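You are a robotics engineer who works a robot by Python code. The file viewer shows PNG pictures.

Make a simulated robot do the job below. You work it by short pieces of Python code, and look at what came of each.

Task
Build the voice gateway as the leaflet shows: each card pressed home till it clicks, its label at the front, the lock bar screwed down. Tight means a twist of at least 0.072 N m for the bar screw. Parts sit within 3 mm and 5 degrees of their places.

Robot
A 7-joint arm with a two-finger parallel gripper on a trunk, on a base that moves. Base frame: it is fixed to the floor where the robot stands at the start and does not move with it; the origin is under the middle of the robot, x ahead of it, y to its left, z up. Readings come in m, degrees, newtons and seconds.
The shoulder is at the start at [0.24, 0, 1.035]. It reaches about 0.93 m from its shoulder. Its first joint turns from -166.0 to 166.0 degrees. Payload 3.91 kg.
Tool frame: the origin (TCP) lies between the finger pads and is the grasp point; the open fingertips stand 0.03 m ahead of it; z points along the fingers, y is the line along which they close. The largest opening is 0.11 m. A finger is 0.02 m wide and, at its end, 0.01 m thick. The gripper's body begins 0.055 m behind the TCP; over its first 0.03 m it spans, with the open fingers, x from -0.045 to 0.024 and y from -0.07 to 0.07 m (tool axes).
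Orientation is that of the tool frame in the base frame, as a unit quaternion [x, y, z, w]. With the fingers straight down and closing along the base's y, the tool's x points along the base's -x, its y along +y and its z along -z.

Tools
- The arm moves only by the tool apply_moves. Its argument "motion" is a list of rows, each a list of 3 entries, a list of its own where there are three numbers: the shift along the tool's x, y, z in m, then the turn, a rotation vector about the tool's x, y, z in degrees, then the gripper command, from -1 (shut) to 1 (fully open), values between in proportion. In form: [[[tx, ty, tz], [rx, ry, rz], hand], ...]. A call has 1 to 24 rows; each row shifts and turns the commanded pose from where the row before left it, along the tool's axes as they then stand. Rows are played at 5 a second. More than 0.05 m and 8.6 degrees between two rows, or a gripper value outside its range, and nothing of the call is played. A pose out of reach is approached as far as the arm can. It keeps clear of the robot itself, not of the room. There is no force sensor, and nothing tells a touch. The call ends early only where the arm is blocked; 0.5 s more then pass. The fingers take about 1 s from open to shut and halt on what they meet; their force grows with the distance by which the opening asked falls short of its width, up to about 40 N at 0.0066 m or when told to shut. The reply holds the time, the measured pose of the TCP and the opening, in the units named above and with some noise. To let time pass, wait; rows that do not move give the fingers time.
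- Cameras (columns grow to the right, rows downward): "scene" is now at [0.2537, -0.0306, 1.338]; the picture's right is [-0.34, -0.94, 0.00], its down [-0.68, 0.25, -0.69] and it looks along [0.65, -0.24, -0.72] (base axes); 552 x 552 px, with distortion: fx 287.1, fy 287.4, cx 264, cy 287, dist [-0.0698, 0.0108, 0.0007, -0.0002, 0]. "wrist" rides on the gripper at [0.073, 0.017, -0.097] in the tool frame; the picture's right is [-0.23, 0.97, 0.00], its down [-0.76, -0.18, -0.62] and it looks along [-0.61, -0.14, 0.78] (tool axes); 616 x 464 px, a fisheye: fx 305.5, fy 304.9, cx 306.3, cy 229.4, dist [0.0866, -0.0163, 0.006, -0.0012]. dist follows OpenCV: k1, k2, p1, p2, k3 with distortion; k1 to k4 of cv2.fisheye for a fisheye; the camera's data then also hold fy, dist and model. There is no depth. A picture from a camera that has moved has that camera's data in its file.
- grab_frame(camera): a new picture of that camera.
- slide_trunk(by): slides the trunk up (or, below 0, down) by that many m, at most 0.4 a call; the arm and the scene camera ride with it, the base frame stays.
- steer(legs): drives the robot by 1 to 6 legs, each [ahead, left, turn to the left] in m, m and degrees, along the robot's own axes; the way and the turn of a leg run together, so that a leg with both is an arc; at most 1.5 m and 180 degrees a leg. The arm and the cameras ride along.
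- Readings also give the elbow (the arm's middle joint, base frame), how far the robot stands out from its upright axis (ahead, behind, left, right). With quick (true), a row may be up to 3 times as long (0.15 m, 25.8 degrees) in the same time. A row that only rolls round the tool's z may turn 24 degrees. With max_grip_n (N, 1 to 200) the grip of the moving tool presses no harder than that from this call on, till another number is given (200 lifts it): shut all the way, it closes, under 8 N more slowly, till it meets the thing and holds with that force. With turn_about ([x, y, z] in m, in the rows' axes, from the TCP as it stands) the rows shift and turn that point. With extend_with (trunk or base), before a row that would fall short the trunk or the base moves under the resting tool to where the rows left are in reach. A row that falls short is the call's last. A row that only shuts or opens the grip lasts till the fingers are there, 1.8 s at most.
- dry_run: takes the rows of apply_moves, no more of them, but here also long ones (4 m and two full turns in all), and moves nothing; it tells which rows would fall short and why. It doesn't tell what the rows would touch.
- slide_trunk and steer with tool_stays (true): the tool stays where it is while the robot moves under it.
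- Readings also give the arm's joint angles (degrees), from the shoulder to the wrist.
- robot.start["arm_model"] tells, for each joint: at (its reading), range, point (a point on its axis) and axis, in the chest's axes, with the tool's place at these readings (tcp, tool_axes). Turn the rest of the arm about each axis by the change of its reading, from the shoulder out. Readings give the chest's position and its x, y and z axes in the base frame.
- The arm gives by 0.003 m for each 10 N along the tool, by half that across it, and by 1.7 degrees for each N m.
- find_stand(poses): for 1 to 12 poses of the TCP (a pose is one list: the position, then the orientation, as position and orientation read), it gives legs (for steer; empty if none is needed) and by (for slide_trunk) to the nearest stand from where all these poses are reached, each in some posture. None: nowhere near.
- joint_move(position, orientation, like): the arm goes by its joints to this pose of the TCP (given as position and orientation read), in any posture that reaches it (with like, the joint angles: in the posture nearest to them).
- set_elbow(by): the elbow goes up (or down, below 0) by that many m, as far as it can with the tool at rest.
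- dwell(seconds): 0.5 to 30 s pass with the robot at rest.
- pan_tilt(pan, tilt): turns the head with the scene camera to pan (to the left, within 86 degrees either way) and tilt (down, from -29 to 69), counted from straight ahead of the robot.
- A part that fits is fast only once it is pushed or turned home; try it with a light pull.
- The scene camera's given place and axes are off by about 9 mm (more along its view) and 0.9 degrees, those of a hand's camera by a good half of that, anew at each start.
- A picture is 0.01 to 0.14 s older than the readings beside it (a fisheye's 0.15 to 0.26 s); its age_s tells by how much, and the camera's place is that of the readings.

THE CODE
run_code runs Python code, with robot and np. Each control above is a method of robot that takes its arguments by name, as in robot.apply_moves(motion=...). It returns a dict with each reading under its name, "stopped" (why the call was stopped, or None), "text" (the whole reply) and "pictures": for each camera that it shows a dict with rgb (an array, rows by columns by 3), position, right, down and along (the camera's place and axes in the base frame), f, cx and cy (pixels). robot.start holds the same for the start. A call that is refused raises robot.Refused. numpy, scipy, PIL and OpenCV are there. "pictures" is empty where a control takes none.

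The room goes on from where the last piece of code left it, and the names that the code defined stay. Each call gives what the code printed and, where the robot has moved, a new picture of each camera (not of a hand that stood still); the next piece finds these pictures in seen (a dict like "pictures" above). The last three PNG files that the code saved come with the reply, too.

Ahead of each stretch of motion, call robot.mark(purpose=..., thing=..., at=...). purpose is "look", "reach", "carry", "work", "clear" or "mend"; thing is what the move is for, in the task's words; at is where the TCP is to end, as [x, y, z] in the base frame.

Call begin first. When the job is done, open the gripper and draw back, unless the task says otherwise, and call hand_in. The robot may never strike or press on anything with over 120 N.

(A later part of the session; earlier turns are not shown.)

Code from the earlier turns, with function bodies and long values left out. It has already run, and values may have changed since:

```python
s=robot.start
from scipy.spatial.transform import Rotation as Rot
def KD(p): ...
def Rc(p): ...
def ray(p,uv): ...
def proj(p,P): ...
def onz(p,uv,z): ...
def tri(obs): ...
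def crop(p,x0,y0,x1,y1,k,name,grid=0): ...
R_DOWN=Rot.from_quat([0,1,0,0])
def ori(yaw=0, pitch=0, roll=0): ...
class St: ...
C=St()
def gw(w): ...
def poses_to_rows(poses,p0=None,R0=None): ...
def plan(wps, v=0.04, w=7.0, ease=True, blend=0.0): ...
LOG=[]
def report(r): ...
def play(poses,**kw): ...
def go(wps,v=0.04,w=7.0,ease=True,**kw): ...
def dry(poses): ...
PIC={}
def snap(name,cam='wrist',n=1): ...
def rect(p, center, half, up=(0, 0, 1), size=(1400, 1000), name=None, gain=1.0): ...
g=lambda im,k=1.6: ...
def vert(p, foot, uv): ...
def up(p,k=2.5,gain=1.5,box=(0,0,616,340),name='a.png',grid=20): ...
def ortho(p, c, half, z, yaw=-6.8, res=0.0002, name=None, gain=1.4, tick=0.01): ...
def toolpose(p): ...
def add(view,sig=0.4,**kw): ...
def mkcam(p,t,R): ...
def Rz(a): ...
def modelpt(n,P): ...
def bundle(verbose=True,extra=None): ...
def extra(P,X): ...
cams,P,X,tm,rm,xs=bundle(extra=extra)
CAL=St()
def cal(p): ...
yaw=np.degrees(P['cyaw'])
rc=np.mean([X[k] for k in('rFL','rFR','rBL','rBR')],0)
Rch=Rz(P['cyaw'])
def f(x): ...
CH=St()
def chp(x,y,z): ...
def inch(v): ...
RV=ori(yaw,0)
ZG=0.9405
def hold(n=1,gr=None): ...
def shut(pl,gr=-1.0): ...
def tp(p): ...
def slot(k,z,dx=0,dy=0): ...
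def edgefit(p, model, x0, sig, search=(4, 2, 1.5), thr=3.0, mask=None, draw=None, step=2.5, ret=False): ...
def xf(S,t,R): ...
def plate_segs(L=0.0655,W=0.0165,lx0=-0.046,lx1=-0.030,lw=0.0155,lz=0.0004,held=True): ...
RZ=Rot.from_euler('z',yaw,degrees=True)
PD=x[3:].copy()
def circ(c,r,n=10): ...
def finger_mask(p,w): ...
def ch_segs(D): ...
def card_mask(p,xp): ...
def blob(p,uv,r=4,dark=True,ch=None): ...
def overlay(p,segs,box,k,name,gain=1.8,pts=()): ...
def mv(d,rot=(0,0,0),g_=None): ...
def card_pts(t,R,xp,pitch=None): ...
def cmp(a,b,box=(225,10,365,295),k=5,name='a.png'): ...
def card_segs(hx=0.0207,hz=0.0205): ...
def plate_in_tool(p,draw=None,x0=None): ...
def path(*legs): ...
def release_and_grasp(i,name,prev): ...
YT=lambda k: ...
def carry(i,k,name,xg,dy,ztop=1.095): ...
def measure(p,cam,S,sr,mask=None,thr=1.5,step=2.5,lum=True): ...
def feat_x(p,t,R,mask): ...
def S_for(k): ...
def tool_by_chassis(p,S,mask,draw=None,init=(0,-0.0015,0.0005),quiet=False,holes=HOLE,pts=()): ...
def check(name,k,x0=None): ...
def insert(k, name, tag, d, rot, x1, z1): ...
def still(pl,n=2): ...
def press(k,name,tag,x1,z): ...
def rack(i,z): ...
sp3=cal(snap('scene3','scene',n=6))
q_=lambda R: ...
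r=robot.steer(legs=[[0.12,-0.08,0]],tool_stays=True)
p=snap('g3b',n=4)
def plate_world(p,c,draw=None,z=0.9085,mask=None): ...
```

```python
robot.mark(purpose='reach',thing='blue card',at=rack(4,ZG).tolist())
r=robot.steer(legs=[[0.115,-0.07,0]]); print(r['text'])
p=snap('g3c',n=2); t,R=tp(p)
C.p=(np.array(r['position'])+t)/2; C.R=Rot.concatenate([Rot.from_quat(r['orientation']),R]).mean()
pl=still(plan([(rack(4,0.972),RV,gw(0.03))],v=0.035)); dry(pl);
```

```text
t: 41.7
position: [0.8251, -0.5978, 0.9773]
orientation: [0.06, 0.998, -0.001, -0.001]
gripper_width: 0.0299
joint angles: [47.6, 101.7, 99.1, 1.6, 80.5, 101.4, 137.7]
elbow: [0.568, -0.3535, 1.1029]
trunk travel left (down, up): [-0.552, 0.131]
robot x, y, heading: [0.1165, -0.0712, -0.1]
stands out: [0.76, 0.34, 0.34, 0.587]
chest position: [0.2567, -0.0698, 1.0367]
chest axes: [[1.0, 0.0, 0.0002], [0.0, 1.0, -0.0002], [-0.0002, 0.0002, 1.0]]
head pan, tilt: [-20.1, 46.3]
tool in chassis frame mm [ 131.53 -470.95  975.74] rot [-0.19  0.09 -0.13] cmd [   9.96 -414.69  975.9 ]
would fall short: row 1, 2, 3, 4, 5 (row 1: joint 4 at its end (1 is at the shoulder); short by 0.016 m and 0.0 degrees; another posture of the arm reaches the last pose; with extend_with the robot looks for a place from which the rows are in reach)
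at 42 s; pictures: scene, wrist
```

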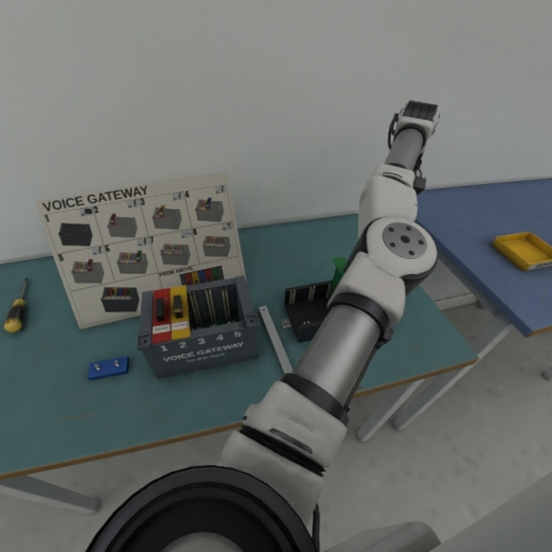

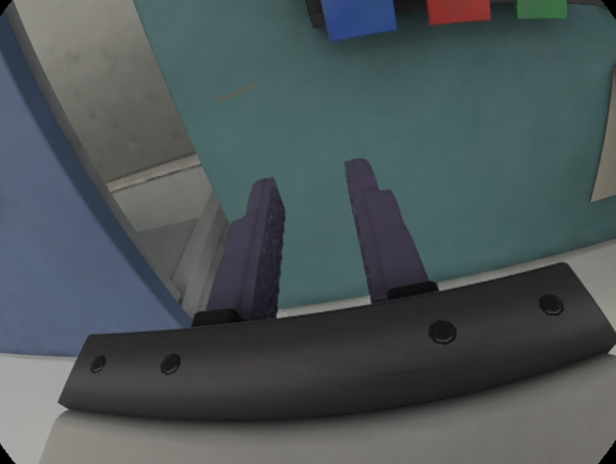

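```python
AM=s['arm_model']; Q0=np.array(AM['at']); APT=np.array(AM['point']); AAX=np.array(AM['axis']); AAX/=np.linalg.norm(AAX,axis=1)[:,None]; QR=np.array(AM['range'])
TAX=Rot.from_matrix(np.array(AM['tool_axes']).T).as_matrix()
def fk(q,chest=None,allp=False,head=0.0):
    R=np.eye(3);t=np.zeros(3);pts=[];axs=[]
    for i in range(7):
        pts.append(R@APT[i]+t); axs.append(R@AAX[i])
        Ri=Rot.from_rotvec(AAX[i]*np.radians(q[i]-Q0[i])).as_matrix()
        t=t+R@(APT[i]-Ri@APT[i]); R=R@Ri
    c=np.array(CHEST if chest is None else chest); p=R@np.array(AM['tcp'])+t+c
    return (p,R@TAX,np.array(pts)+c,np.array(axs)) if allp else (p,R@TAX)
def ik(p,R,q0,chest=None,it=60,qn=None,kn=0.0):
    q=np.array(q0,float); Rm=R.as_matrix()
    for k in range(it):
        pp,RR,pts,axs=fk(q,chest,True); e=np.r_[p-pp,0.3*Rot.from_matrix(Rm@RR.T).as_rotvec()]
        J=np.c_[np.cross(axs,pp-pts),0.3*axs].T
        Ji=J.T@np.linalg.inv(J@J.T+1e-5*np.eye(6)); dq=Ji@e
        if qn is not None and k<it-15: dq=dq+(np.eye(7)-Ji@J)@np.radians(np.array(qn)-q)*kn
        dq*=min(1,0.2/max(1e-9,abs(dq).max())); q=np.clip(q+np.degrees(dq),QR[:,0],QR[:,1])
        if np.linalg.norm(e)<1e-5 and qn is None: break
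    return q,np.linalg.norm(e)
CHEST=r['chest position']; qc=np.array(r['joint angles']); print(fk(qc)[0],r['position'])
for j4 in(0,5,10,15,20,30,60):
    q=qc.copy();q[3]=j4; print(j4,np.linalg.norm(fk(q,allp=True)[2][5]-fk(q,allp=True)[2][1]).round(4),end='; ')
tg=rack(4,0.995); qt,e=ik(tg,RV,[12,105,88,65,76,98,110]); print(qt,e)
for a in np.linspace(0,1,11):
    pp,RR=fk(qc+(qt-qc)*a); print((inch(pp+RR@[0,0,0.03])*1e3).round(0),RR[:,2].round(2))
```

```text
[ 0.8254 -0.5983  0.9763] [0.8251, -0.5978, 0.9773]
0 0.7201; 5 0.7224; 10 0.7235; 15 0.7231; 20 0.7214; 30 0.7138; 60 0.6589; [ 14.2222 107.1339  86.7473  75.2809  74.1307  97.3019  95.8319] 7.130222479370608e-07
[ 132. -470.  946.] [-0. -0. -1.]
[ 129. -475.  947.] [-0.01 -0.   -1.  ]
[ 124. -479.  948.] [-0.01 -0.   -1.  ]
[ 116. -481.  950.] [-0.02 -0.01 -1.  ]
[ 106. -481.  953.] [-0.02 -0.01 -1.  ]
[  95. -478.  956.] [-0.02 -0.01 -1.  ]
[  81. -473.  958.] [-0.02 -0.01 -1.  ]
[  65. -466.  961.] [-0.02 -0.01 -1.  ]
[  48. -457.  963.] [-0.01 -0.01 -1.  ]
[  30. -445.  964.] [-0.01 -0.   -1.  ]
[  10. -430.  965.] [ 0. -0. -1.]
at 42 s; pictures: none, as the robot has not moved
```

```python
tg=rack(4,0.992)
robot.mark(purpose='reach',thing='blue card',at=rack(4,ZG).tolist())
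r=robot.joint_move(position=tg.tolist(),orientation=RV.as_quat().tolist(),like=qt.tolist()); print(r['text'])
C.p=tg.copy(); C.R=RV; C.last=r
p=snap('g3d',n=4); tp(p); xb=plate_world(p,rack(4,0)); xr2=plate_world(p,rack(3,0))
```

```text
t: 44.5
position: [0.708, -0.5443, 0.9929]
orientation: [0.06, 0.998, -0.002, -0.001]
gripper_width: 0.0299
joint angles: [13.8, 107.5, 87.5, 75.8, 73.5, 96.3, 95.9]
elbow: [0.6821, -0.1866, 1.1437]
trunk travel left (down, up): [-0.552, 0.131]
robot x, y, heading: [0.1169, -0.0714, -0.1]
stands out: [0.654, 0.34, 0.34, 0.532]
chest position: [0.2572, -0.0705, 1.0355]
chest axes: [[1.0, 0.0, 0.0], [0.0, 1.0, 0.0], [0.0, 0.0, 1.0]]
head pan, tilt: [-20.1, 46.3]
tool in chassis frame mm [   9.17 -430.87  991.66] rot [-0.25  0.17 -0.08] cmd [   9.73 -430.36  992.  ]
plate [   8.98 -432.34  908.46] yaw -6.71 0.12 [0.04, -0.09, 0.06, -0.1, 0.09, 0.02, 0.0]
plate [   8.8  -383.12  909.75] yaw -7.03 0.16 [-0.1, -0.06, 0.26, -0.32, -0.4, 0.13, 0.23]
at 44 s; pictures: scene, wrist
```

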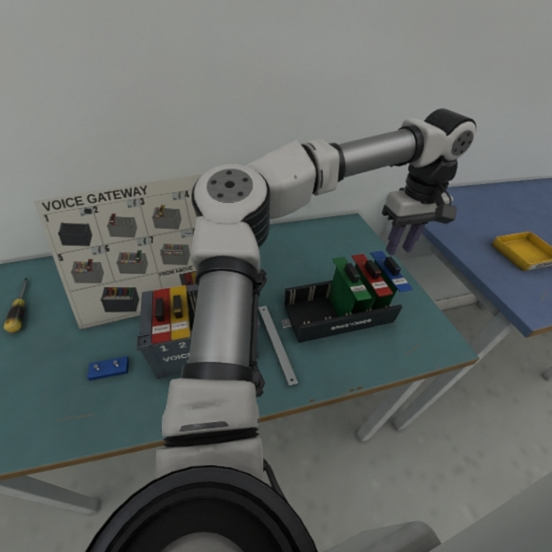

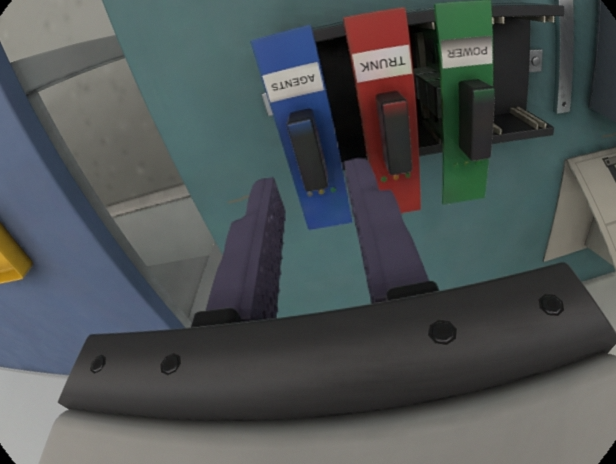

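```python
def rack(i,z): return rc*[1,1,0]+Rch@np.array([-0.0013,(1-i)*0.05+0.0006,z])
r=play(shut(plan([(rack(4,ZG),RV,gw(0.028))],v=0.015)))
p=snap('g3e',n=4); tp(p); xg=plate_in_tool(p)
def carry_path(i,k,xg,dx,dy,ztop=1.095):
    tgt=chp(dx+xg[0],YT(k)-xg[1]+dy,1.0265+xg[2])
    return tgt,still(path(([(rack(i,0.99),RV,-1)],0.02),([(rack(i,ztop-0.025),RV,-1),(rack(i,ztop)+Rch@[0,0.018,0],RV,-1),(tgt*[1,1,0]+[0,0,ztop-0.008]+Rch@[0,-0.035,0],RV,-1),(tgt+[0,0,0.008],RV,-1)],0.042),([(tgt,RV,-1)],0.01)))
tgt,pl=carry_path(4,3,xg,0.0004,0.0018); print(len(pl)); dry(pl);
```

```text
t 46.6 pos [0.7093, -0.5455, 0.9403] err mm [ 0.8 -0.4 -0.2] rot [ 0.11 -0.01 -0.04] w 0.0132 stop None
  q [13.2, 103.8, 90.3, 78.9, 76.4, 92.4, 94.5] elbow [0.6905, -0.1847, 1.1224] chest [0.2572, -0.0705, 1.0355]
tool in chassis frame mm [   9.43 -430.36  940.12] rot [ 0.03  0.05 -0.15] cmd [   9.63 -430.76  940.5 ]
plate in tool mm [-0.46  0.43 31.92] deg [-0.87  0.41 -0.15] sd [0.33 0.15 0.04] 261 0.14 [0.12, -0.17, 0.14, 0.03, 0.05, -0.05, -0.06, -0.26]
19
every row is in reach
at 47 s; pictures: scene, wrist
```

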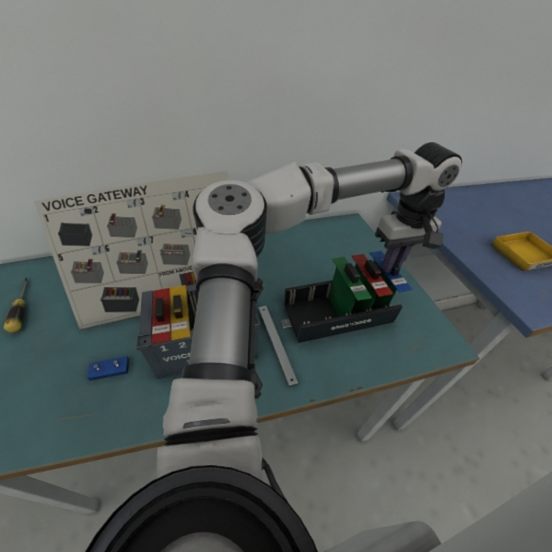

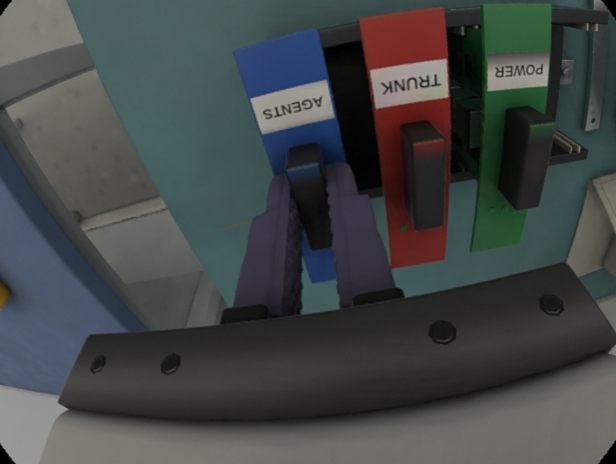

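```python
robot.mark(purpose='carry',thing='blue card',at=tgt.tolist())
r=play(pl)
p,t,R,x1,cp=check('b1',3,xg)
```

```text
t 50.6 pos [0.7512, -0.1179, 1.057] err mm [ 1.  -2.  -1.4] rot [ 0.11 -0.01 -0.04] w 0.0131 stop None
  q [-53.8, 106.7, 65.1, 113.0, 64.2, 105.0, 120.5] elbow [0.5846, 0.1859, 1.1539] chest [0.2569, -0.0714, 1.037]
plate in tool mm [-0.45  0.29 31.77] deg [-0.58  0.31 -0.03] sd [0.31 0.13 0.04] 261 0.14 [0.07, -0.22, 0.15, 0.03, -0.02, -0.01, -0.07, -0.14]
shift mm [-0.51 -0.24  0.86] deg [-0.07 -0.43 -0.05] n 126 med 0.15 [-0.05, 0.13, -0.07, 0.18, -0.14] holes [[-0.22, 0.08], [0.0, -0.03]]
b1 tool vis [  -0.45   -1.51 1057.79] [ 0.01 -0.37 -0.18] cmd [  -0.06    0.37 1058.42] card [[0.22, -1.21, 1026.02], [-49.63, 7.94, 910.97], [50.37, 7.68, 911.08]]
at 51 s; pictures: scene, wrist
```

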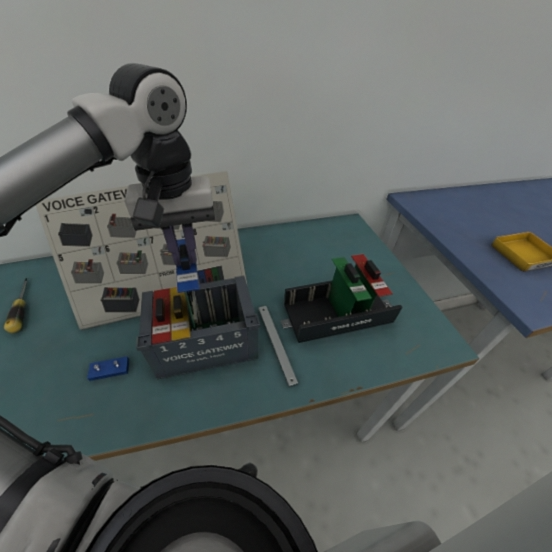

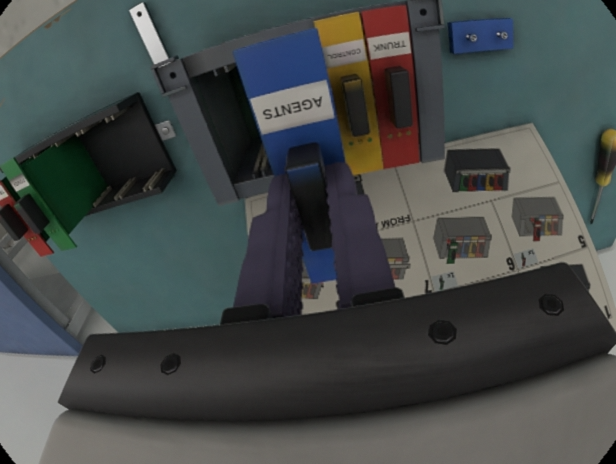

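```python
def insert(k,name,tag,d,rot,x1,z1):
    robot.mark(purpose='carry',thing=name,at=mv((d[0],d[1],-17))[0].tolist())
    play(still(path(([mv((d[0],d[1],-3),rot)],0.004),([mv((d[0],d[1],-17),rot)],0.005)),1))
    p,t,R,x2,cp=check(tag+'2',k,x1)
    if abs(x2[4]-x1[4])>np.radians(0.5) or abs(x2[2]-x1[2])>0.0005 or abs(cp[0,2]-(z1-17))>1.3:
        print('CAUGHT?'); return False
    return press(k,name,tag,x1,cp[0,2])
ok=insert(3,'blue card','b',(-0.2,0.3),(0,0.05,0.05),x1,cp[0,2]); print(ok)
```

```text
t 51.7 pos [0.7515, -0.117, 1.0416] err mm [ 1.5 -1.4  0.2] rot [-0.11  0.07  0.03] w 0.0131 stop None
  q [-54.1, 105.3, 66.5, 114.5, 65.6, 103.9, 120.2] elbow [0.587, 0.1892, 1.1471] chest [0.2569, -0.0713, 1.037]
plate in tool mm [-0.47  0.3  31.8 ] deg [-0.42  0.32 -0.05] sd [0.3  0.13 0.04] 261 0.13 [0.06, -0.21, 0.17, 0.03, -0.08, -0.04, 0.05, -0.14]
shift mm [-0.58 -2.16  2.55] deg [-0.13 -0.35 -0.05] n 131 med 0.15 [-0.13, 0.11, -0.08, 0.09, -0.11, -0.24] holes [[-0.22, 0.08], [0.11, 0.09]]
b2 tool vis [  -0.31   -0.87 1043.49] [-0.   -0.1  -0.11] cmd [  -0.26    0.67 1041.42] card [[0.21, -0.58, 1011.69], [-50.21, 8.47, 896.88], [49.79, 8.37, 896.5]]
CAUGHT?
False
at 52 s; pictures: scene, wrist
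```

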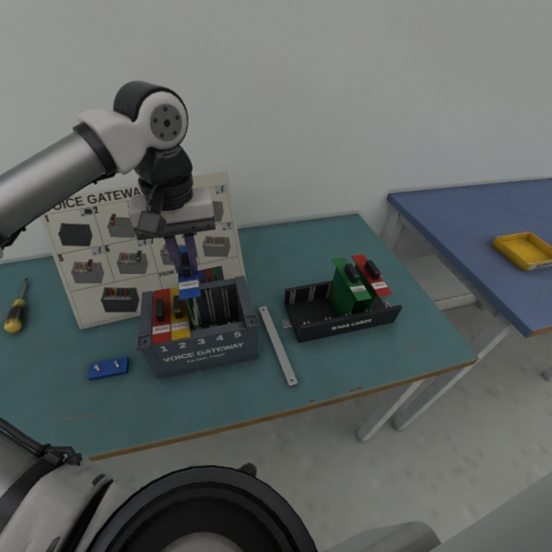

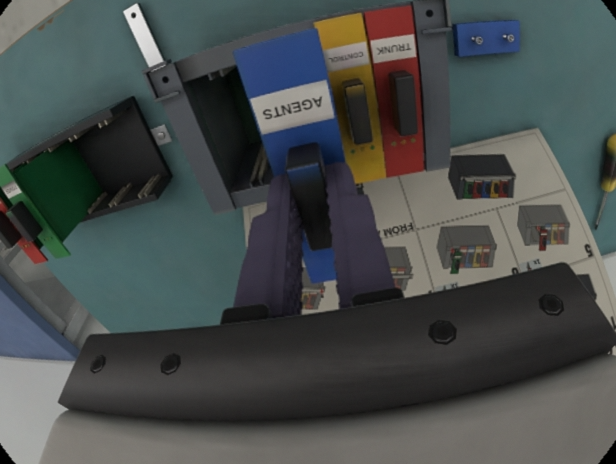

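```python
ok=press(3,'blue card','b',x1,1026.02-17); print(ok)
```

```text
t 54.2 pos [0.7501, -0.1154, 0.94] err mm [ 0.1  0.2 10.6] rot [-0.02 -0.28  0.03] w 0.0131 stop None
  q [-56.3, 102.0, 79.2, 122.0, 74.2, 92.6, 119.6] elbow [0.5789, 0.2011, 1.1165] chest [0.2556, -0.0709, 1.0373]
plate in tool mm [-0.3   0.25 31.95] deg [4.08 2.   0.81] sd [0.43 0.23 0.06] 253 0.31 [-0.65, 0.05, 0.33, -0.33, -0.08, 0.35, 1.66, -0.45]
shift mm [-0.57 -1.28  1.1 ] deg [-0.01 -0.1  -0.12] n 218 med 0.17 [-0.19, 0.07, -0.18, 0.1, -0.21, -0.11] holes [[-0.33, 0.13], [0.02, 0.38]]
b3 tool vis [ -0.7   -0.87 940.32] [ 0.07 -0.29 -0.11] cmd [ -0.26   0.67 929.4 ] card [[-0.23, -0.58, 908.37], [-53.47, 9.39, 794.91], [46.48, 7.8, 791.94]]
t 55.4 pos [0.7504, -0.1151, 0.9402] err mm [ 0.4  0.5 -4.7] rot [-0.01 -0.05 -0.2 ] w 0.0131 stop None
  q [-56.5, 102.1, 78.8, 122.0, 73.8, 92.7, 119.7] elbow [0.5795, 0.2021, 1.1163] chest [0.2575, -0.0695, 1.0375]
plate in tool mm [-0.44  0.29 31.92] deg [3.4  1.17 0.55] sd [0.43 0.15 0.05] 259 0.25 [-0.33, 0.06, 0.33, -0.23, -0.14, 0.29, 1.49, -0.24]
shift mm [-0.46 -1.04  0.72] deg [-0.03 -0.29 -0.07] n 220 med 0.19 [-0.25, 0.08, -0.14, 0.06, -0.21, -0.14] holes [[-0.24, 0.13], [0.04, 0.43]]
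b4 tool vis [ -0.59  -0.55 940.34] [-0.1  -0.21 -0.21] cmd [ -0.26   0.67 944.9 ] card [[-0.03, -0.32, 908.43], [-51.83, 9.16, 794.27], [48.15, 7.83, 792.59]]
True
at 55 s; pictures: scene, wrist
```

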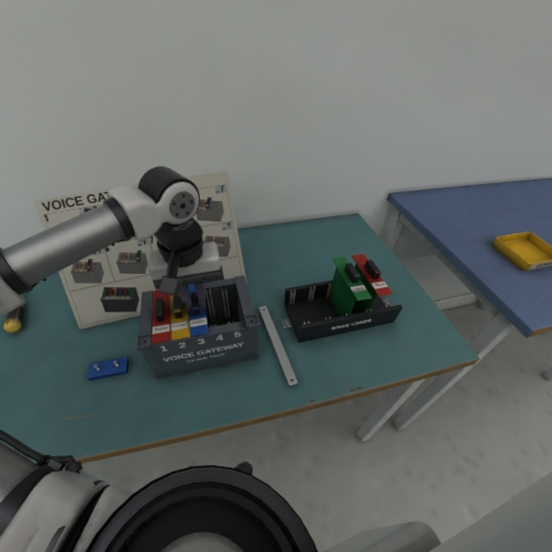

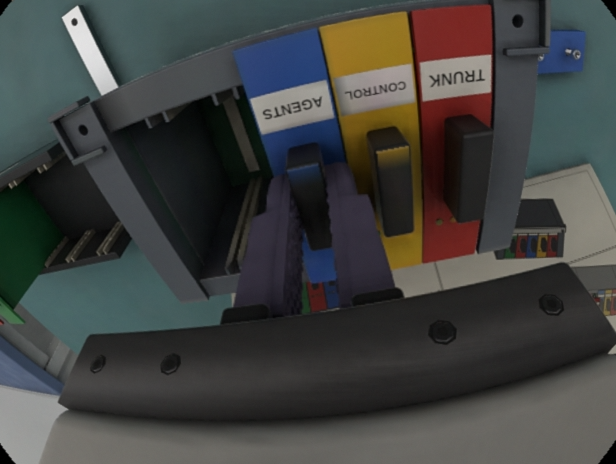

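```python
r=release_and_grasp(3,'second red card','blue card')
p=snap('g4',n=4); tp(p); xg=plate_in_tool(p)
if r['stopped'] is None and 0.0125<r['gripper_width']<0.014 and abs(xg[0])<0.003 and abs(xg[2]-0.032)<0.002:
    tgt,pl=carry_path(3,4,xg,0.0003,0.0018)
    robot.mark(purpose='carry',thing='second red card',at=tgt.tolist())
    r=play(pl)
    p,t,R,x1,cp=check('r1',4,xg)
```

```text
t 56.4 pos [0.7518, -0.116, 0.9463] err mm [ 1.8 -0.4  1.4] rot [-0.12 -0.04  0.03] w 0.0182 stop None
  q [-56.4, 102.3, 78.4, 121.6, 73.3, 93.1, 119.8] elbow [0.5806, 0.2016, 1.1216] chest [0.2567, -0.0719, 1.0358]
t 60.2 pos [0.7143, -0.4964, 0.9396] err mm [-0.1 -0.9 -0.9] rot [0.24 0.1  0.08] w 0.013 stop None
  q [5.1, 107.2, 91.9, 87.8, 72.7, 89.1, 94.3] elbow [0.6967, -0.1365, 1.1396] chest [0.2568, -0.0719, 1.0358]
tool in chassis frame mm [  10.68 -382.32  938.53] rot [0.31 0.22 0.05] cmd [   9.63 -380.76  940.5 ]
plate in tool mm [-0.1   0.4  31.54] deg [-0.16 -0.06  0.12] sd [0.3  0.14 0.04] 262 0.12 [0.05, -0.17, 0.06, 0.12, -0.2, -0.08, 0.15, 0.1]
t 63.7 pos [0.7477, -0.1506, 1.057] err mm [ 1.3 -1.1 -1. ] rot [ 0.    0.   -0.04] w 0.013 stop None
  q [-48.8, 106.4, 65.2, 112.8, 64.5, 105.1, 115.7] elbow [0.6022, 0.1659, 1.1571] chest [0.2567, -0.071, 1.0388]
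plate in tool mm [-0.12  0.31 31.53] deg [-0.37 -0.19 -0.  ] sd [0.29 0.14 0.05] 262 0.12 [0.08, -0.18, 0.04, 0.12, -0.15, -0.12, 0.22, 0.13]
shift mm [-0.71 -1.26 -0.11] deg [-0.06 -0.29 -0.07] n 122 med 0.13 [-0.14, 0.16, -0.05] holes [[-0.15, 0.01], [0.21, -0.05]]
r1 tool vis [  -0.02  -34.89 1056.92] [-0.   -0.24 -0.09] cmd [   0.2   -33.4  1058.04] card [[0.23, -34.58, 1025.39], [-48.9, -25.51, 910.02], [51.1, -25.67, 910.76]]
at 64 s; pictures: scene, wrist
```

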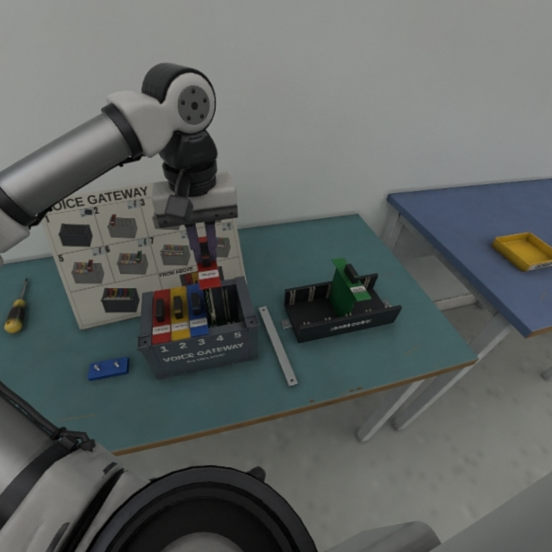

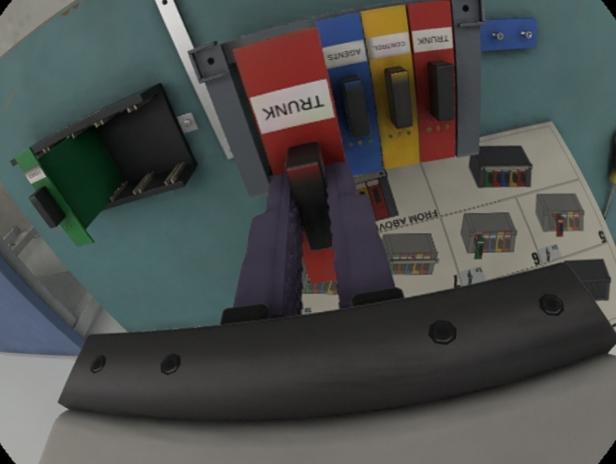

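```python
def insert(k,name,tag,d,rot,x1,z1):
    robot.mark(purpose='carry',thing=name,at=mv((d[0],d[1],-17))[0].tolist())
    play(still(path(([mv((d[0],d[1],-3),rot)],0.004),([mv((d[0],d[1],-17),rot)],0.005)),2))
    p,t,R,x2,cp=check(tag+'2',k,x1)
    if abs(x2[4]-x1[4])>np.radians(0.5) or abs(x2[2]-x1[2])>0.0005 or abs(cp[0,2]-(z1-17))>2.0:
        print('CAUGHT?'); return False
    return press(k,name,tag,x1,z1-17)
ok=insert(4,'second red card','r',(-0.7,-0.1),(0,0.1,0),x1,cp[0,2]); print(ok)
```

```text
t 65.0 pos [0.7465, -0.15, 1.041] err mm [ 0.8 -0.5 -0. ] rot [-0.13 -0.09 -0.04] w 0.0129 stop None
  q [-49.1, 105.1, 66.6, 114.5, 65.9, 103.9, 115.2] elbow [0.6072, 0.1696, 1.1435] chest [0.2567, -0.0711, 1.0388]
plate in tool mm [-0.11  0.32 31.52] deg [-0.3 -0.1  0. ] sd [0.29 0.14 0.05] 262 0.1 [0.08, -0.17, 0.06, 0.09, -0.18, -0.07, 0.2, 0.09]
shift mm [-0.28 -0.8   0.85] deg [-0.04 -0.19 -0.09] n 126 med 0.15 [-0.14, 0.18, -0.1, -0.2] holes [[-0.14, 0.02], [0.08, -0.02]]
r2 tool vis [  -0.27  -34.93 1040.41] [-0.09 -0.14 -0.05] cmd [  -0.5   -33.5  1041.04] card [[-0.08, -34.66, 1008.9], [-49.58, -25.79, 893.67], [50.42, -25.87, 894.09]]
t 67.5 pos [0.7466, -0.1487, 0.9399] err mm [ 0.9  0.8 10.3] rot [ 0.1  -0.22  0.08] w 0.0129 stop None
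  q [-51.0, 101.8, 79.0, 121.5, 74.2, 93.1, 114.6] elbow [0.6045, 0.1806, 1.116] chest [0.2557, -0.0713, 1.0358]
plate in tool mm [-0.18  0.21 31.53] deg [-0.1  -0.52  0.07] sd [0.32 0.16 0.05] 262 0.17 [0.19, -0.17, 0.02, 0.23, -0.28, -0.08, 0.17, 0.16]
shift mm [-1.12 -1.27  0.99] deg [-0.06 -0.18 -0.11] n 167 med 0.15 [-0.13, 0.1, -0.13, -0.2] holes [[-0.09, 0.03], [0.06, 0.54]]
r3 tool vis [ -0.53 -34.9  939.97] [ 0.11 -0.2   0.01] cmd [ -0.5  -33.5  929.64] card [[-0.24, -34.63, 908.44], [-48.79, -25.36, 792.84], [51.2, -25.47, 794.09]]
t 68.6 pos [0.7468, -0.1488, 0.9402] err mm [ 1.1  0.7 -4.9] rot [0.22 0.   0.08] w 0.0129 stop None
  q [-51.1, 102.0, 78.6, 121.7, 73.9, 93.3, 114.6] elbow [0.6044, 0.1794, 1.1143] chest [0.2576, -0.0705, 1.0344]
plate in tool mm [-0.17  0.22 31.51] deg [ 0.01 -0.46  0.06] sd [0.33 0.15 0.05] 262 0.16 [0.14, -0.16, 0.04, 0.24, -0.24, -0.05, 0.13, 0.15]
shift mm [-0.29 -1.08  0.34] deg [-0.01 -0.21 -0.06] n 172 med 0.17 [-0.15, 0.08, -0.12, -0.21] holes [[-0.07, 0.02], [0.05, 0.5]]
r4 tool vis [ -0.41 -34.82 940.13] [ 0.11 -0.14 -0.07] cmd [ -0.5  -33.5  945.14] card [[-0.16, -34.53, 908.63], [-48.94, -25.21, 793.13], [51.05, -25.44, 794.17]]
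True
at 69 s; pictures: scene, wrist
```

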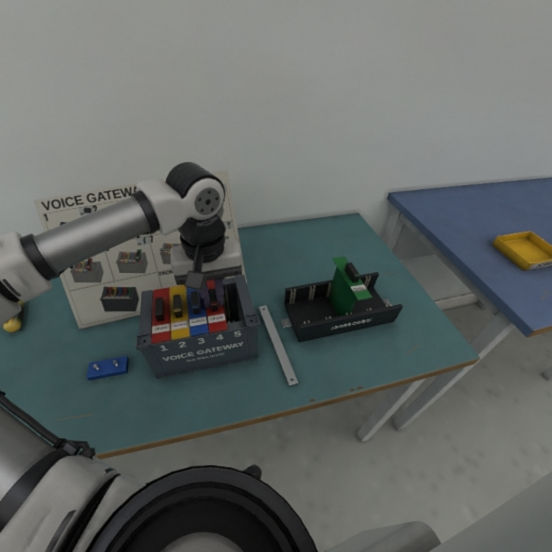

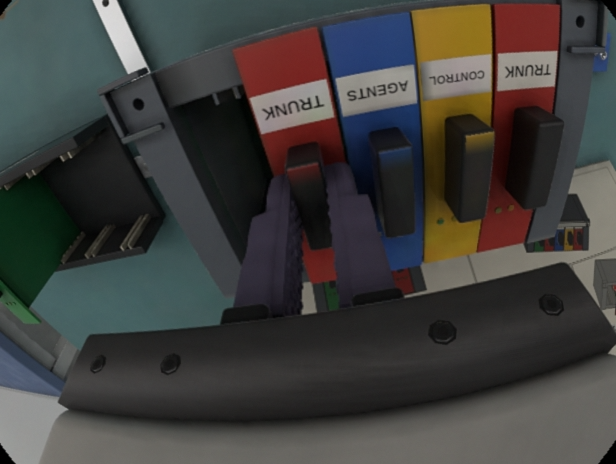

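```python
S_old=S_for
def S_for(k):
    S_=list(S_old(min(k,5))) if k<=5 else list(S_old(5)[:2])
    E=[]
    for j in range(1,min(k,6)):
        y=0.0668+(1-j)*0.0338
        E+=[[(PD[2]-0.0001,y-0.013,.909),(PD[2]-0.0001,y+0.013,.909)],[(PD[3]-0.0001,y-0.013,.909),(PD[3]-0.0001,y+0.013,.909)]]
    return np.array(S_+list(xf(E,CH.o,RZ))) if E else np.array(S_)
t,R=tool_by_chassis(PIC['r2'],S_for(4),card_mask(PIC['r2'],x1)); print(inch(t)*1e3)
r=release_and_grasp(2,'green card','second red card')
p=snap('g5',n=4); tp(p); xg=plate_in_tool(p)
if r['stopped'] is None and 0.0125<r['gripper_width']<0.014 and abs(xg[0])<0.003 and abs(xg[2]-0.032)<0.002:
    tgt,pl=carry_path(2,5,xg,0.0001,0.0017,1.083)
    robot.mark(purpose='carry',thing='green card',at=tgt.tolist())
    r=play(pl)
    p,t,R,x1,cp=check('n1',5,xg)
```

```text
shift mm [-0.54 -0.83  0.84] deg [-0.02 -0.2  -0.05] n 207 med 0.16 [-0.1, 0.17, -0.12, 0.12, -0.05, -0.1, -0.01, 0.73, -0.44, -0.25] holes [[-0.07, 0.48], [0.23, 0.26]]
[  -0.5276  -34.9939 1040.397 ]
t 69.6 pos [0.748, -0.1506, 0.9462] err mm [ 2.3 -1.1  1.1] rot [0.22 0.   0.08] w 0.0179 stop None
  q [-51.0, 102.3, 78.2, 121.3, 73.4, 93.7, 114.7] elbow [0.605, 0.1809, 1.1163] chest [0.2567, -0.0703, 1.0362]
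t 73.5 pos [0.7213, -0.446, 0.9399] err mm [ 0.9 -0.2 -0.6] rot [ 0.22 -0.13  0.08] w 0.0131 stop None
  q [-3.3, 106.7, 89.1, 95.9, 73.4, 89.4, 94.1] elbow [0.7053, -0.0845, 1.1388] chest [0.2568, -0.0709, 1.0365]
tool in chassis frame mm [   9.77 -331.2   940.44] rot [ 0.16 -0.14  0.05] cmd [   9.63 -330.76  940.5 ]
plate in tool mm [ 0.18  0.3  32.25] deg [-0.1  -0.56  0.04] sd [0.31 0.14 0.04] 261 0.12 [-0.03, 0.13, -0.02, 0.02, -0.15, -0.04, 0.17, 0.14]
t 76.6 pos [0.744, -0.1838, 1.0585] err mm [ 1.5 -0.8 -0.3] rot [0.   0.   0.08] w 0.0131 stop None
  q [-44.0, 108.1, 66.1, 111.6, 63.6, 104.1, 111.9] elbow [0.6225, 0.1405, 1.1595] chest [0.2578, -0.0713, 1.0347]
plate in tool mm [ 0.21  0.34 32.3 ] deg [-0.69 -0.28 -0.04] sd [0.33 0.14 0.04] 251 0.12 [-0.02, 0.18, -0.05, -0.04, 0.07, 0.05, -0.08, -0.01]
shift mm [-0.88 -0.97  1.13] deg [ 0.06 -0.02 -0.08] n 141 med 0.15 [-0.09, -0.02, -0.11, 0.06, 0.76, -0.28, -0.22, 0.15, -0.03] holes None
n1 tool vis [   0.63  -69.12 1058.22] [-0.02  0.09 -0.  ] cmd [   0.28  -67.2  1058.75] card [[0.37, -68.79, 1025.92], [-49.25, -59.86, 910.75], [50.75, -59.8, 911.08]]
at 77 s; pictures: scene, wrist
```

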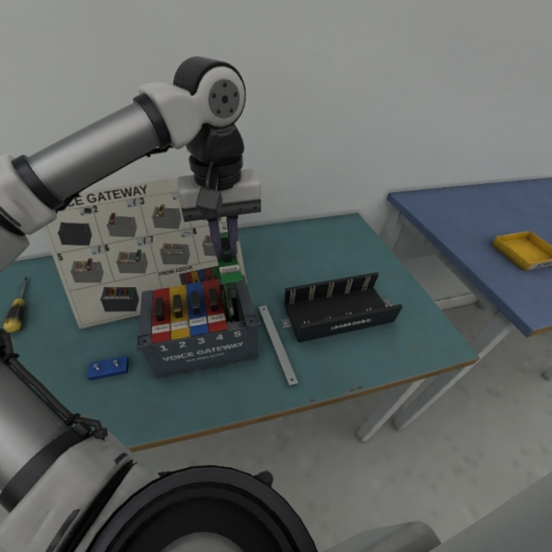

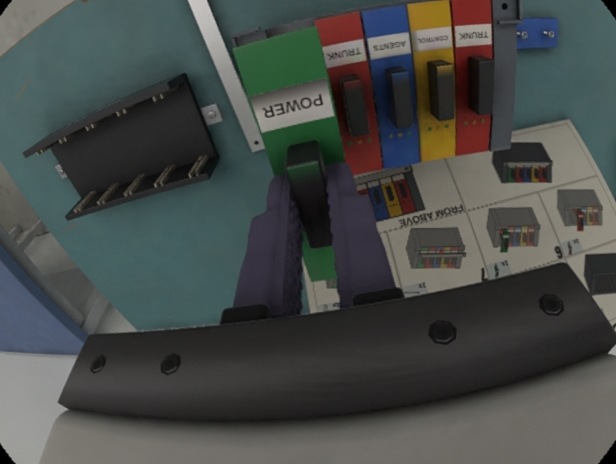

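```python
def plate_in_tool2(p,draw=None):
    ct=mkcam(p,CAL.tm,CAL.rm); S_=plate_segs(*PD)
    x,inf=edgefit(ct,lambda x: xf(S_,x[:3],Rot.from_rotvec(x[3:])*R_DOWN),[0.0,0,0.032,0,0,0],[.005,.005,.005,.002,.05,.05],search=(6,3,1.5),draw=draw,step=1.5)
    print('plate in tool mm',(x[:3]*1e3).round(2),'deg',np.degrees(x[3:]).round(2),'sd',np.degrees(inf['sd'][3:]).round(2),inf['n'],inf['med'],inf['seg']); return x
for n_ in('g1','g2','g3e','g4','g5','n1'): print(n_,end=' '); plate_in_tool2(PIC[n_],'b.png' if n_=='g5' else None)
cmp(PIC['g4'],PIC['g5'])
```

```text
g1 plate in tool mm [ 1.61  0.47 32.87] deg [-0.06  0.34  0.12] sd [0.12 0.05 0.04] 266 0.11 [0.03, -0.06, 0.05, 0.12, -0.13, -0.13, 0.24, 0.04]
g2 plate in tool mm [-0.35  0.43 31.87] deg [-0.01  0.05 -0.23] sd [0.11 0.05 0.04] 265 0.13 [0.05, -0.26, 0.22, 0.03, -0.15, -0.03, 0.15, -0.03]
g3e plate in tool mm [-0.48  0.45 31.8 ] deg [-0.15  0.   -0.16] sd [0.25 0.05 0.04] 264 0.15 [0.13, -0.22, 0.12, -0.03, 0.14, -0.04, -0.08, -0.07]
g4 plate in tool mm [-0.1   0.41 31.48] deg [-0.05 -0.11  0.12] sd [0.12 0.05 0.04] 266 0.11 [0.04, -0.16, 0.07, 0.13, -0.17, -0.1, 0.14, 0.02]
g5 plate in tool mm [ 0.19  0.28 32.5 ] deg [-0.04 -0.12  0.08] sd [0.12 0.05 0.04] 265 0.14 [-0.01, 0.18, -0.04, 0.09, -0.18, -0.11, 0.18, 0.03]
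n1 plate in tool mm [ 0.2   0.33 32.47] deg [-0.1  -0.11 -0.01] sd [0.16 0.05 0.04] 253 0.13 [0.0, 0.18, -0.07, -0.0, 0.1, -0.0, -0.09, 0.01]
at 77 s; pictures: b.png, a.png
```

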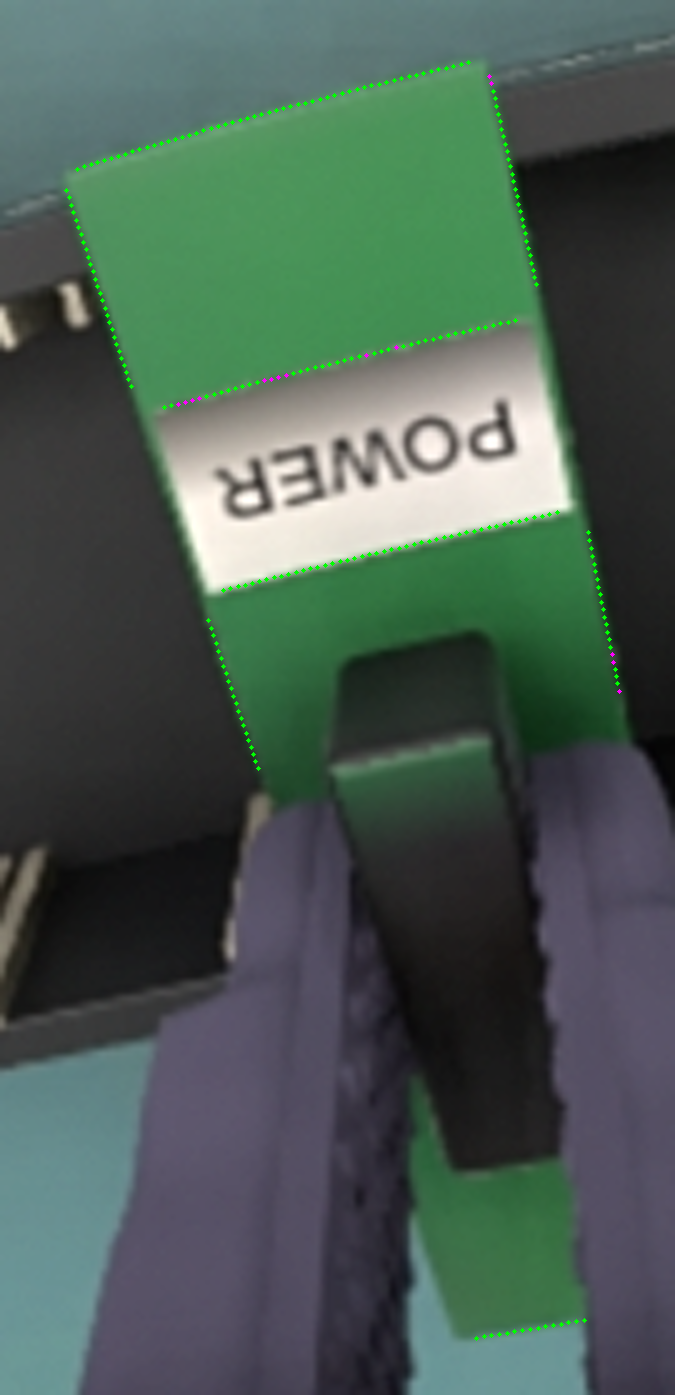

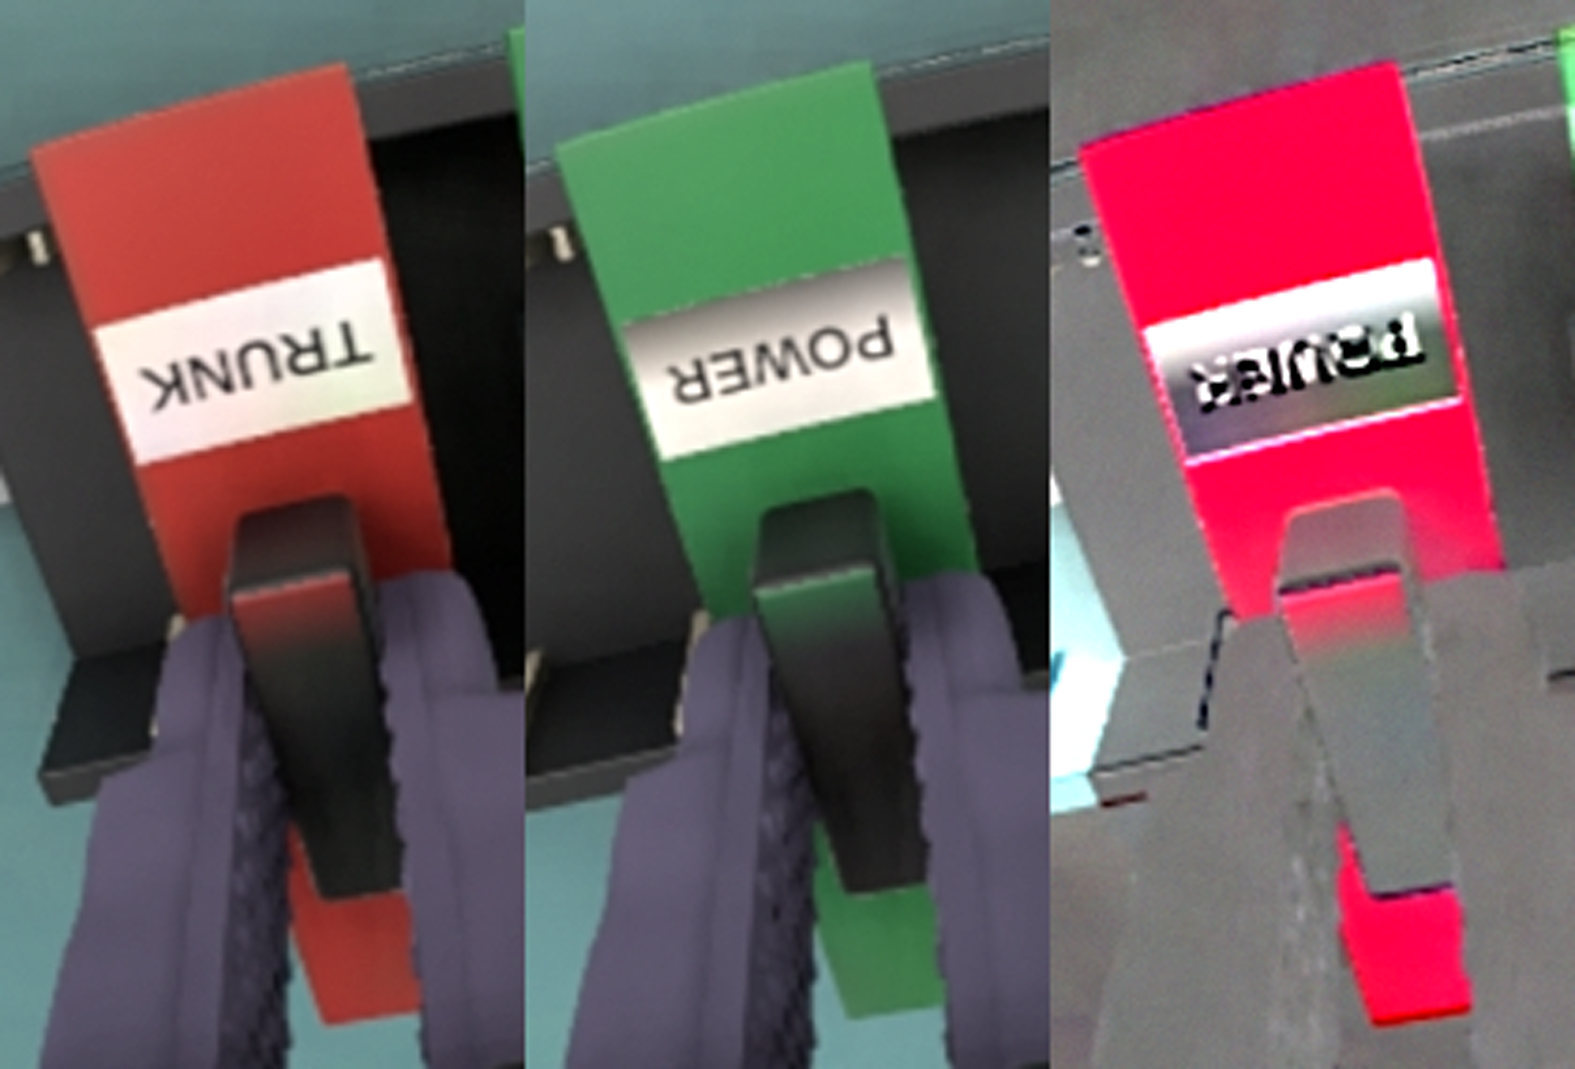

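```python
ok=insert(5,'green card','n',(-0.5,0.4),(0,0,0),x1,cp[0,2]); print(ok)
```

```text
t 77.9 pos [0.7421, -0.1837, 1.0402] err mm [ 0.1 -1.1 -1.6] rot [-0.11  0.12  0.08] w 0.0131 stop None
  q [-44.5, 106.9, 67.9, 113.7, 65.1, 102.2, 111.5] elbow [0.6223, 0.1474, 1.1563] chest [0.2574, -0.0701, 1.0378]
plate in tool mm [ 0.24  0.36 32.29] deg [-0.43  0.07 -0.04] sd [0.31 0.14 0.05] 255 0.14 [-0.07, 0.28, 0.04, -0.11, 0.04, 0.08, 0.02, -0.07]
shift mm [-2.88 -2.1  -0.14] deg [-0.03 -0.19 -0.02] n 153 med 0.18 [-0.16, -0.06, -0.16, 0.05, 0.68, -0.35, -0.26, 0.12, 0.09] holes [[-0.06, 0.44]]
n2 tool vis [  -0.86  -69.43 1040.59] [-0.06 -0.2   0.03] cmd [  -0.22  -66.8  1041.75] card [[-0.99, -69.11, 1008.29], [-50.73, -60.29, 893.16], [49.27, -60.18, 893.4]]
t 80.4 pos [0.7429, -0.1836, 0.9405] err mm [ 0.9 -1.  10.7] rot [0.   0.   0.08] w 0.0131 stop None
  q [-45.5, 99.7, 78.3, 120.8, 75.7, 94.9, 109.7] elbow [0.628, 0.1571, 1.1063] chest [0.2546, -0.0708, 1.0375]
plate in tool mm [ 0.18  0.16 32.29] deg [-0.5  -0.52 -0.01] sd [0.3  0.14 0.04] 261 0.1 [0.01, 0.14, -0.07, 0.04, -0.04, -0.03, 0.03, 0.09]
shift mm [-0.5  -1.22  0.3 ] deg [ 0.05 -0.1  -0.04] n 216 med 0.16 [-0.07, 0.02, -0.11, 0.07, 0.13, 0.75, -0.64, -0.42, 0.06, 0.08] holes [[1.01, 0.99]]
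n3 tool vis [ -0.82 -68.73 940.68] [ 0.05 -0.22  0.06] cmd [ -0.22 -66.8  929.83] card [[-0.87, -68.54, 908.39], [-49.38, -59.5, 792.75], [50.61, -59.38, 794.06]]
t 81.5 pos [0.7431, -0.1834, 0.9407] err mm [ 1.1 -0.8 -4.6] rot [-0.11  0.12 -0.04] w 0.0131 stop None
  q [-45.7, 99.8, 78.0, 121.0, 75.3, 95.0, 109.8] elbow [0.6272, 0.1574, 1.1032] chest [0.2576, -0.0714, 1.038]
plate in tool mm [ 0.16  0.09 32.3 ] deg [-0.47 -0.6   0.04] sd [0.3  0.14 0.04] 261 0.1 [0.04, 0.16, -0.07, 0.03, 0.01, -0.01, 0.02, 0.1]
shift mm [-1.34 -1.16  1.68] deg [ 0.09 -0.07 -0.02] n 219 med 0.16 [-0.11, 0.1, -0.05, 0.01, 0.08, 0.73, -0.66, -0.42, 0.05, 0.09] holes [[1.02, 0.9]]
n4 tool vis [ -0.59 -68.55 940.71] [-0.02 -0.05 -0.05] cmd [ -0.22 -66.8  945.33] card [[-0.72, -68.47, 908.41], [-49.4, -59.44, 792.85], [50.59, -59.6, 793.99]]
True
at 82 s; pictures: scene, wrist
```

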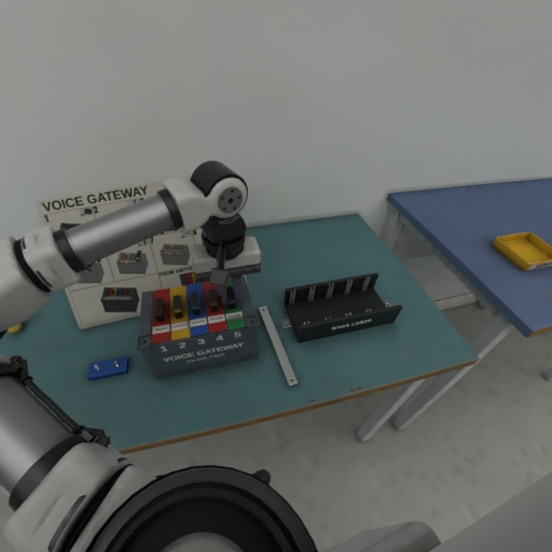

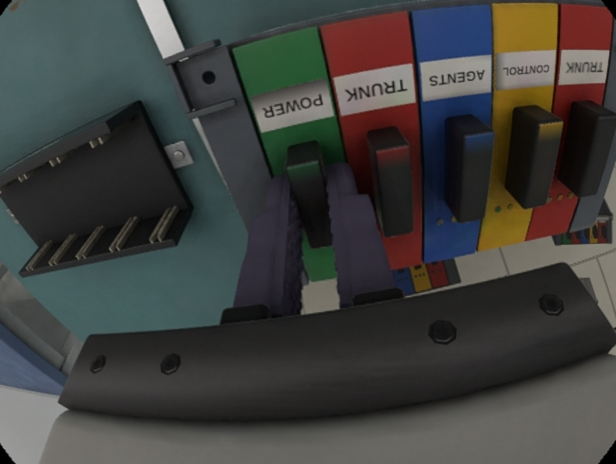

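```python
VIS={}
def viscam(nm,k,xp=None,w=None,init=(0,-0.0012,0.0005)):
    q=PIC[nm]; m=card_mask(q,xp) if xp is not None else finger_mask(q,w)>0
    t,R=tool_by_chassis(q,S_for(k),m,quiet=True,init=init); c=mkcam(q,t+R.apply(CAL.tm),R*CAL.rm); c['tool']=(t,R); VIS[nm]=c; return c
for nm,k in [('h2',1),('h3',1),('h6',1),('y1',2),('y2c',2),('y4',2),('b1',3),('b4',3),('r2',4),('r4',4),('n1',5),('n2',5),('n4',5)]: viscam(nm,k,np.array([0.0005,0,0.032]))
VIS['ch1']=cams['ch1'];VIS['B']=cams['B'];VIS['C']=cams['C']
def multi(X0,names,r=4,dark=True,ch=None):
    ob=[]
    for nm in names:
        c=VIS[nm]; u=proj(c,X0)
        if 6<u[0]<610 and 5<u[1]<330: ob.append((c,blob(c,u,r,dark,ch)))
    Xn,e=tri(ob); print((inch(Xn)*1e3).round(2),[a.tolist() for a in e]); return Xn
bN=multi(X['barN'],['ch1','h2','h3','h6','y1','y2c','y4','b1','b4'],4.5)
bF=multi(X['barF'],['B','C','n1','n2'],4.5)
print(np.linalg.norm(bN-bF))
s1=multi(X['scr1'],['ch1','h2','h3','h6','y1','y2c','y4','b1','r2'],7,False,0); s2=multi(X['scr2'],['ch1','h2','h3','h6','y1','y2c','y4','b1','r2'],7,False,0)
ortho(VIS['n4'],chp(-0.055,-0.097,0),(0.02,0.025),0.9085,yaw,0.00005,'a.png',1.8,0.002)
ortho(VIS['h6'],chp(-0.055,0.097,0),(0.02,0.025),0.9085,yaw,0.00005,'b.png',1.8,0.002)
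crop(g(PIC['h6']['rgb'],1.2),0,25,90,135,10,'c.png',10);
```

```text
[-132.99 -162.3   787.91] [[-0.1, 0.2], [-0.1, 0.2], [-0.1, 0.2], [-0.1, 0.4], [-0.0, -0.3], [0.2, -0.3], [0.2, -0.0], [-0.1, -0.4], [0.3, 0.2]]
[  58.71 -150.07  789.52] [[-0.3, -0.5], [0.1, -0.5], [0.1, 0.7], [0.1, 0.1]]
0.1920922272058148
[-19.73 189.97 800.86] [[-0.4, 0.1], [-0.6, -0.2], [-0.3, -0.2], [-1.2, -0.7], [0.3, -0.1], [1.2, 0.4], [-1.6, -0.2], [0.6, -0.2], [1.2, 0.9]]
[-20.   229.28 800.33] [[0.4, -0.1], [-0.8, -0.7], [-0.3, -0.2], [-2.8, -1.0], [-0.2, 0.1], [1.2, 0.4], [-1.6, -0.1], [1.5, 0.4], [1.2, 0.8]]
at 82 s; pictures: a.png, b.png, c.png
```

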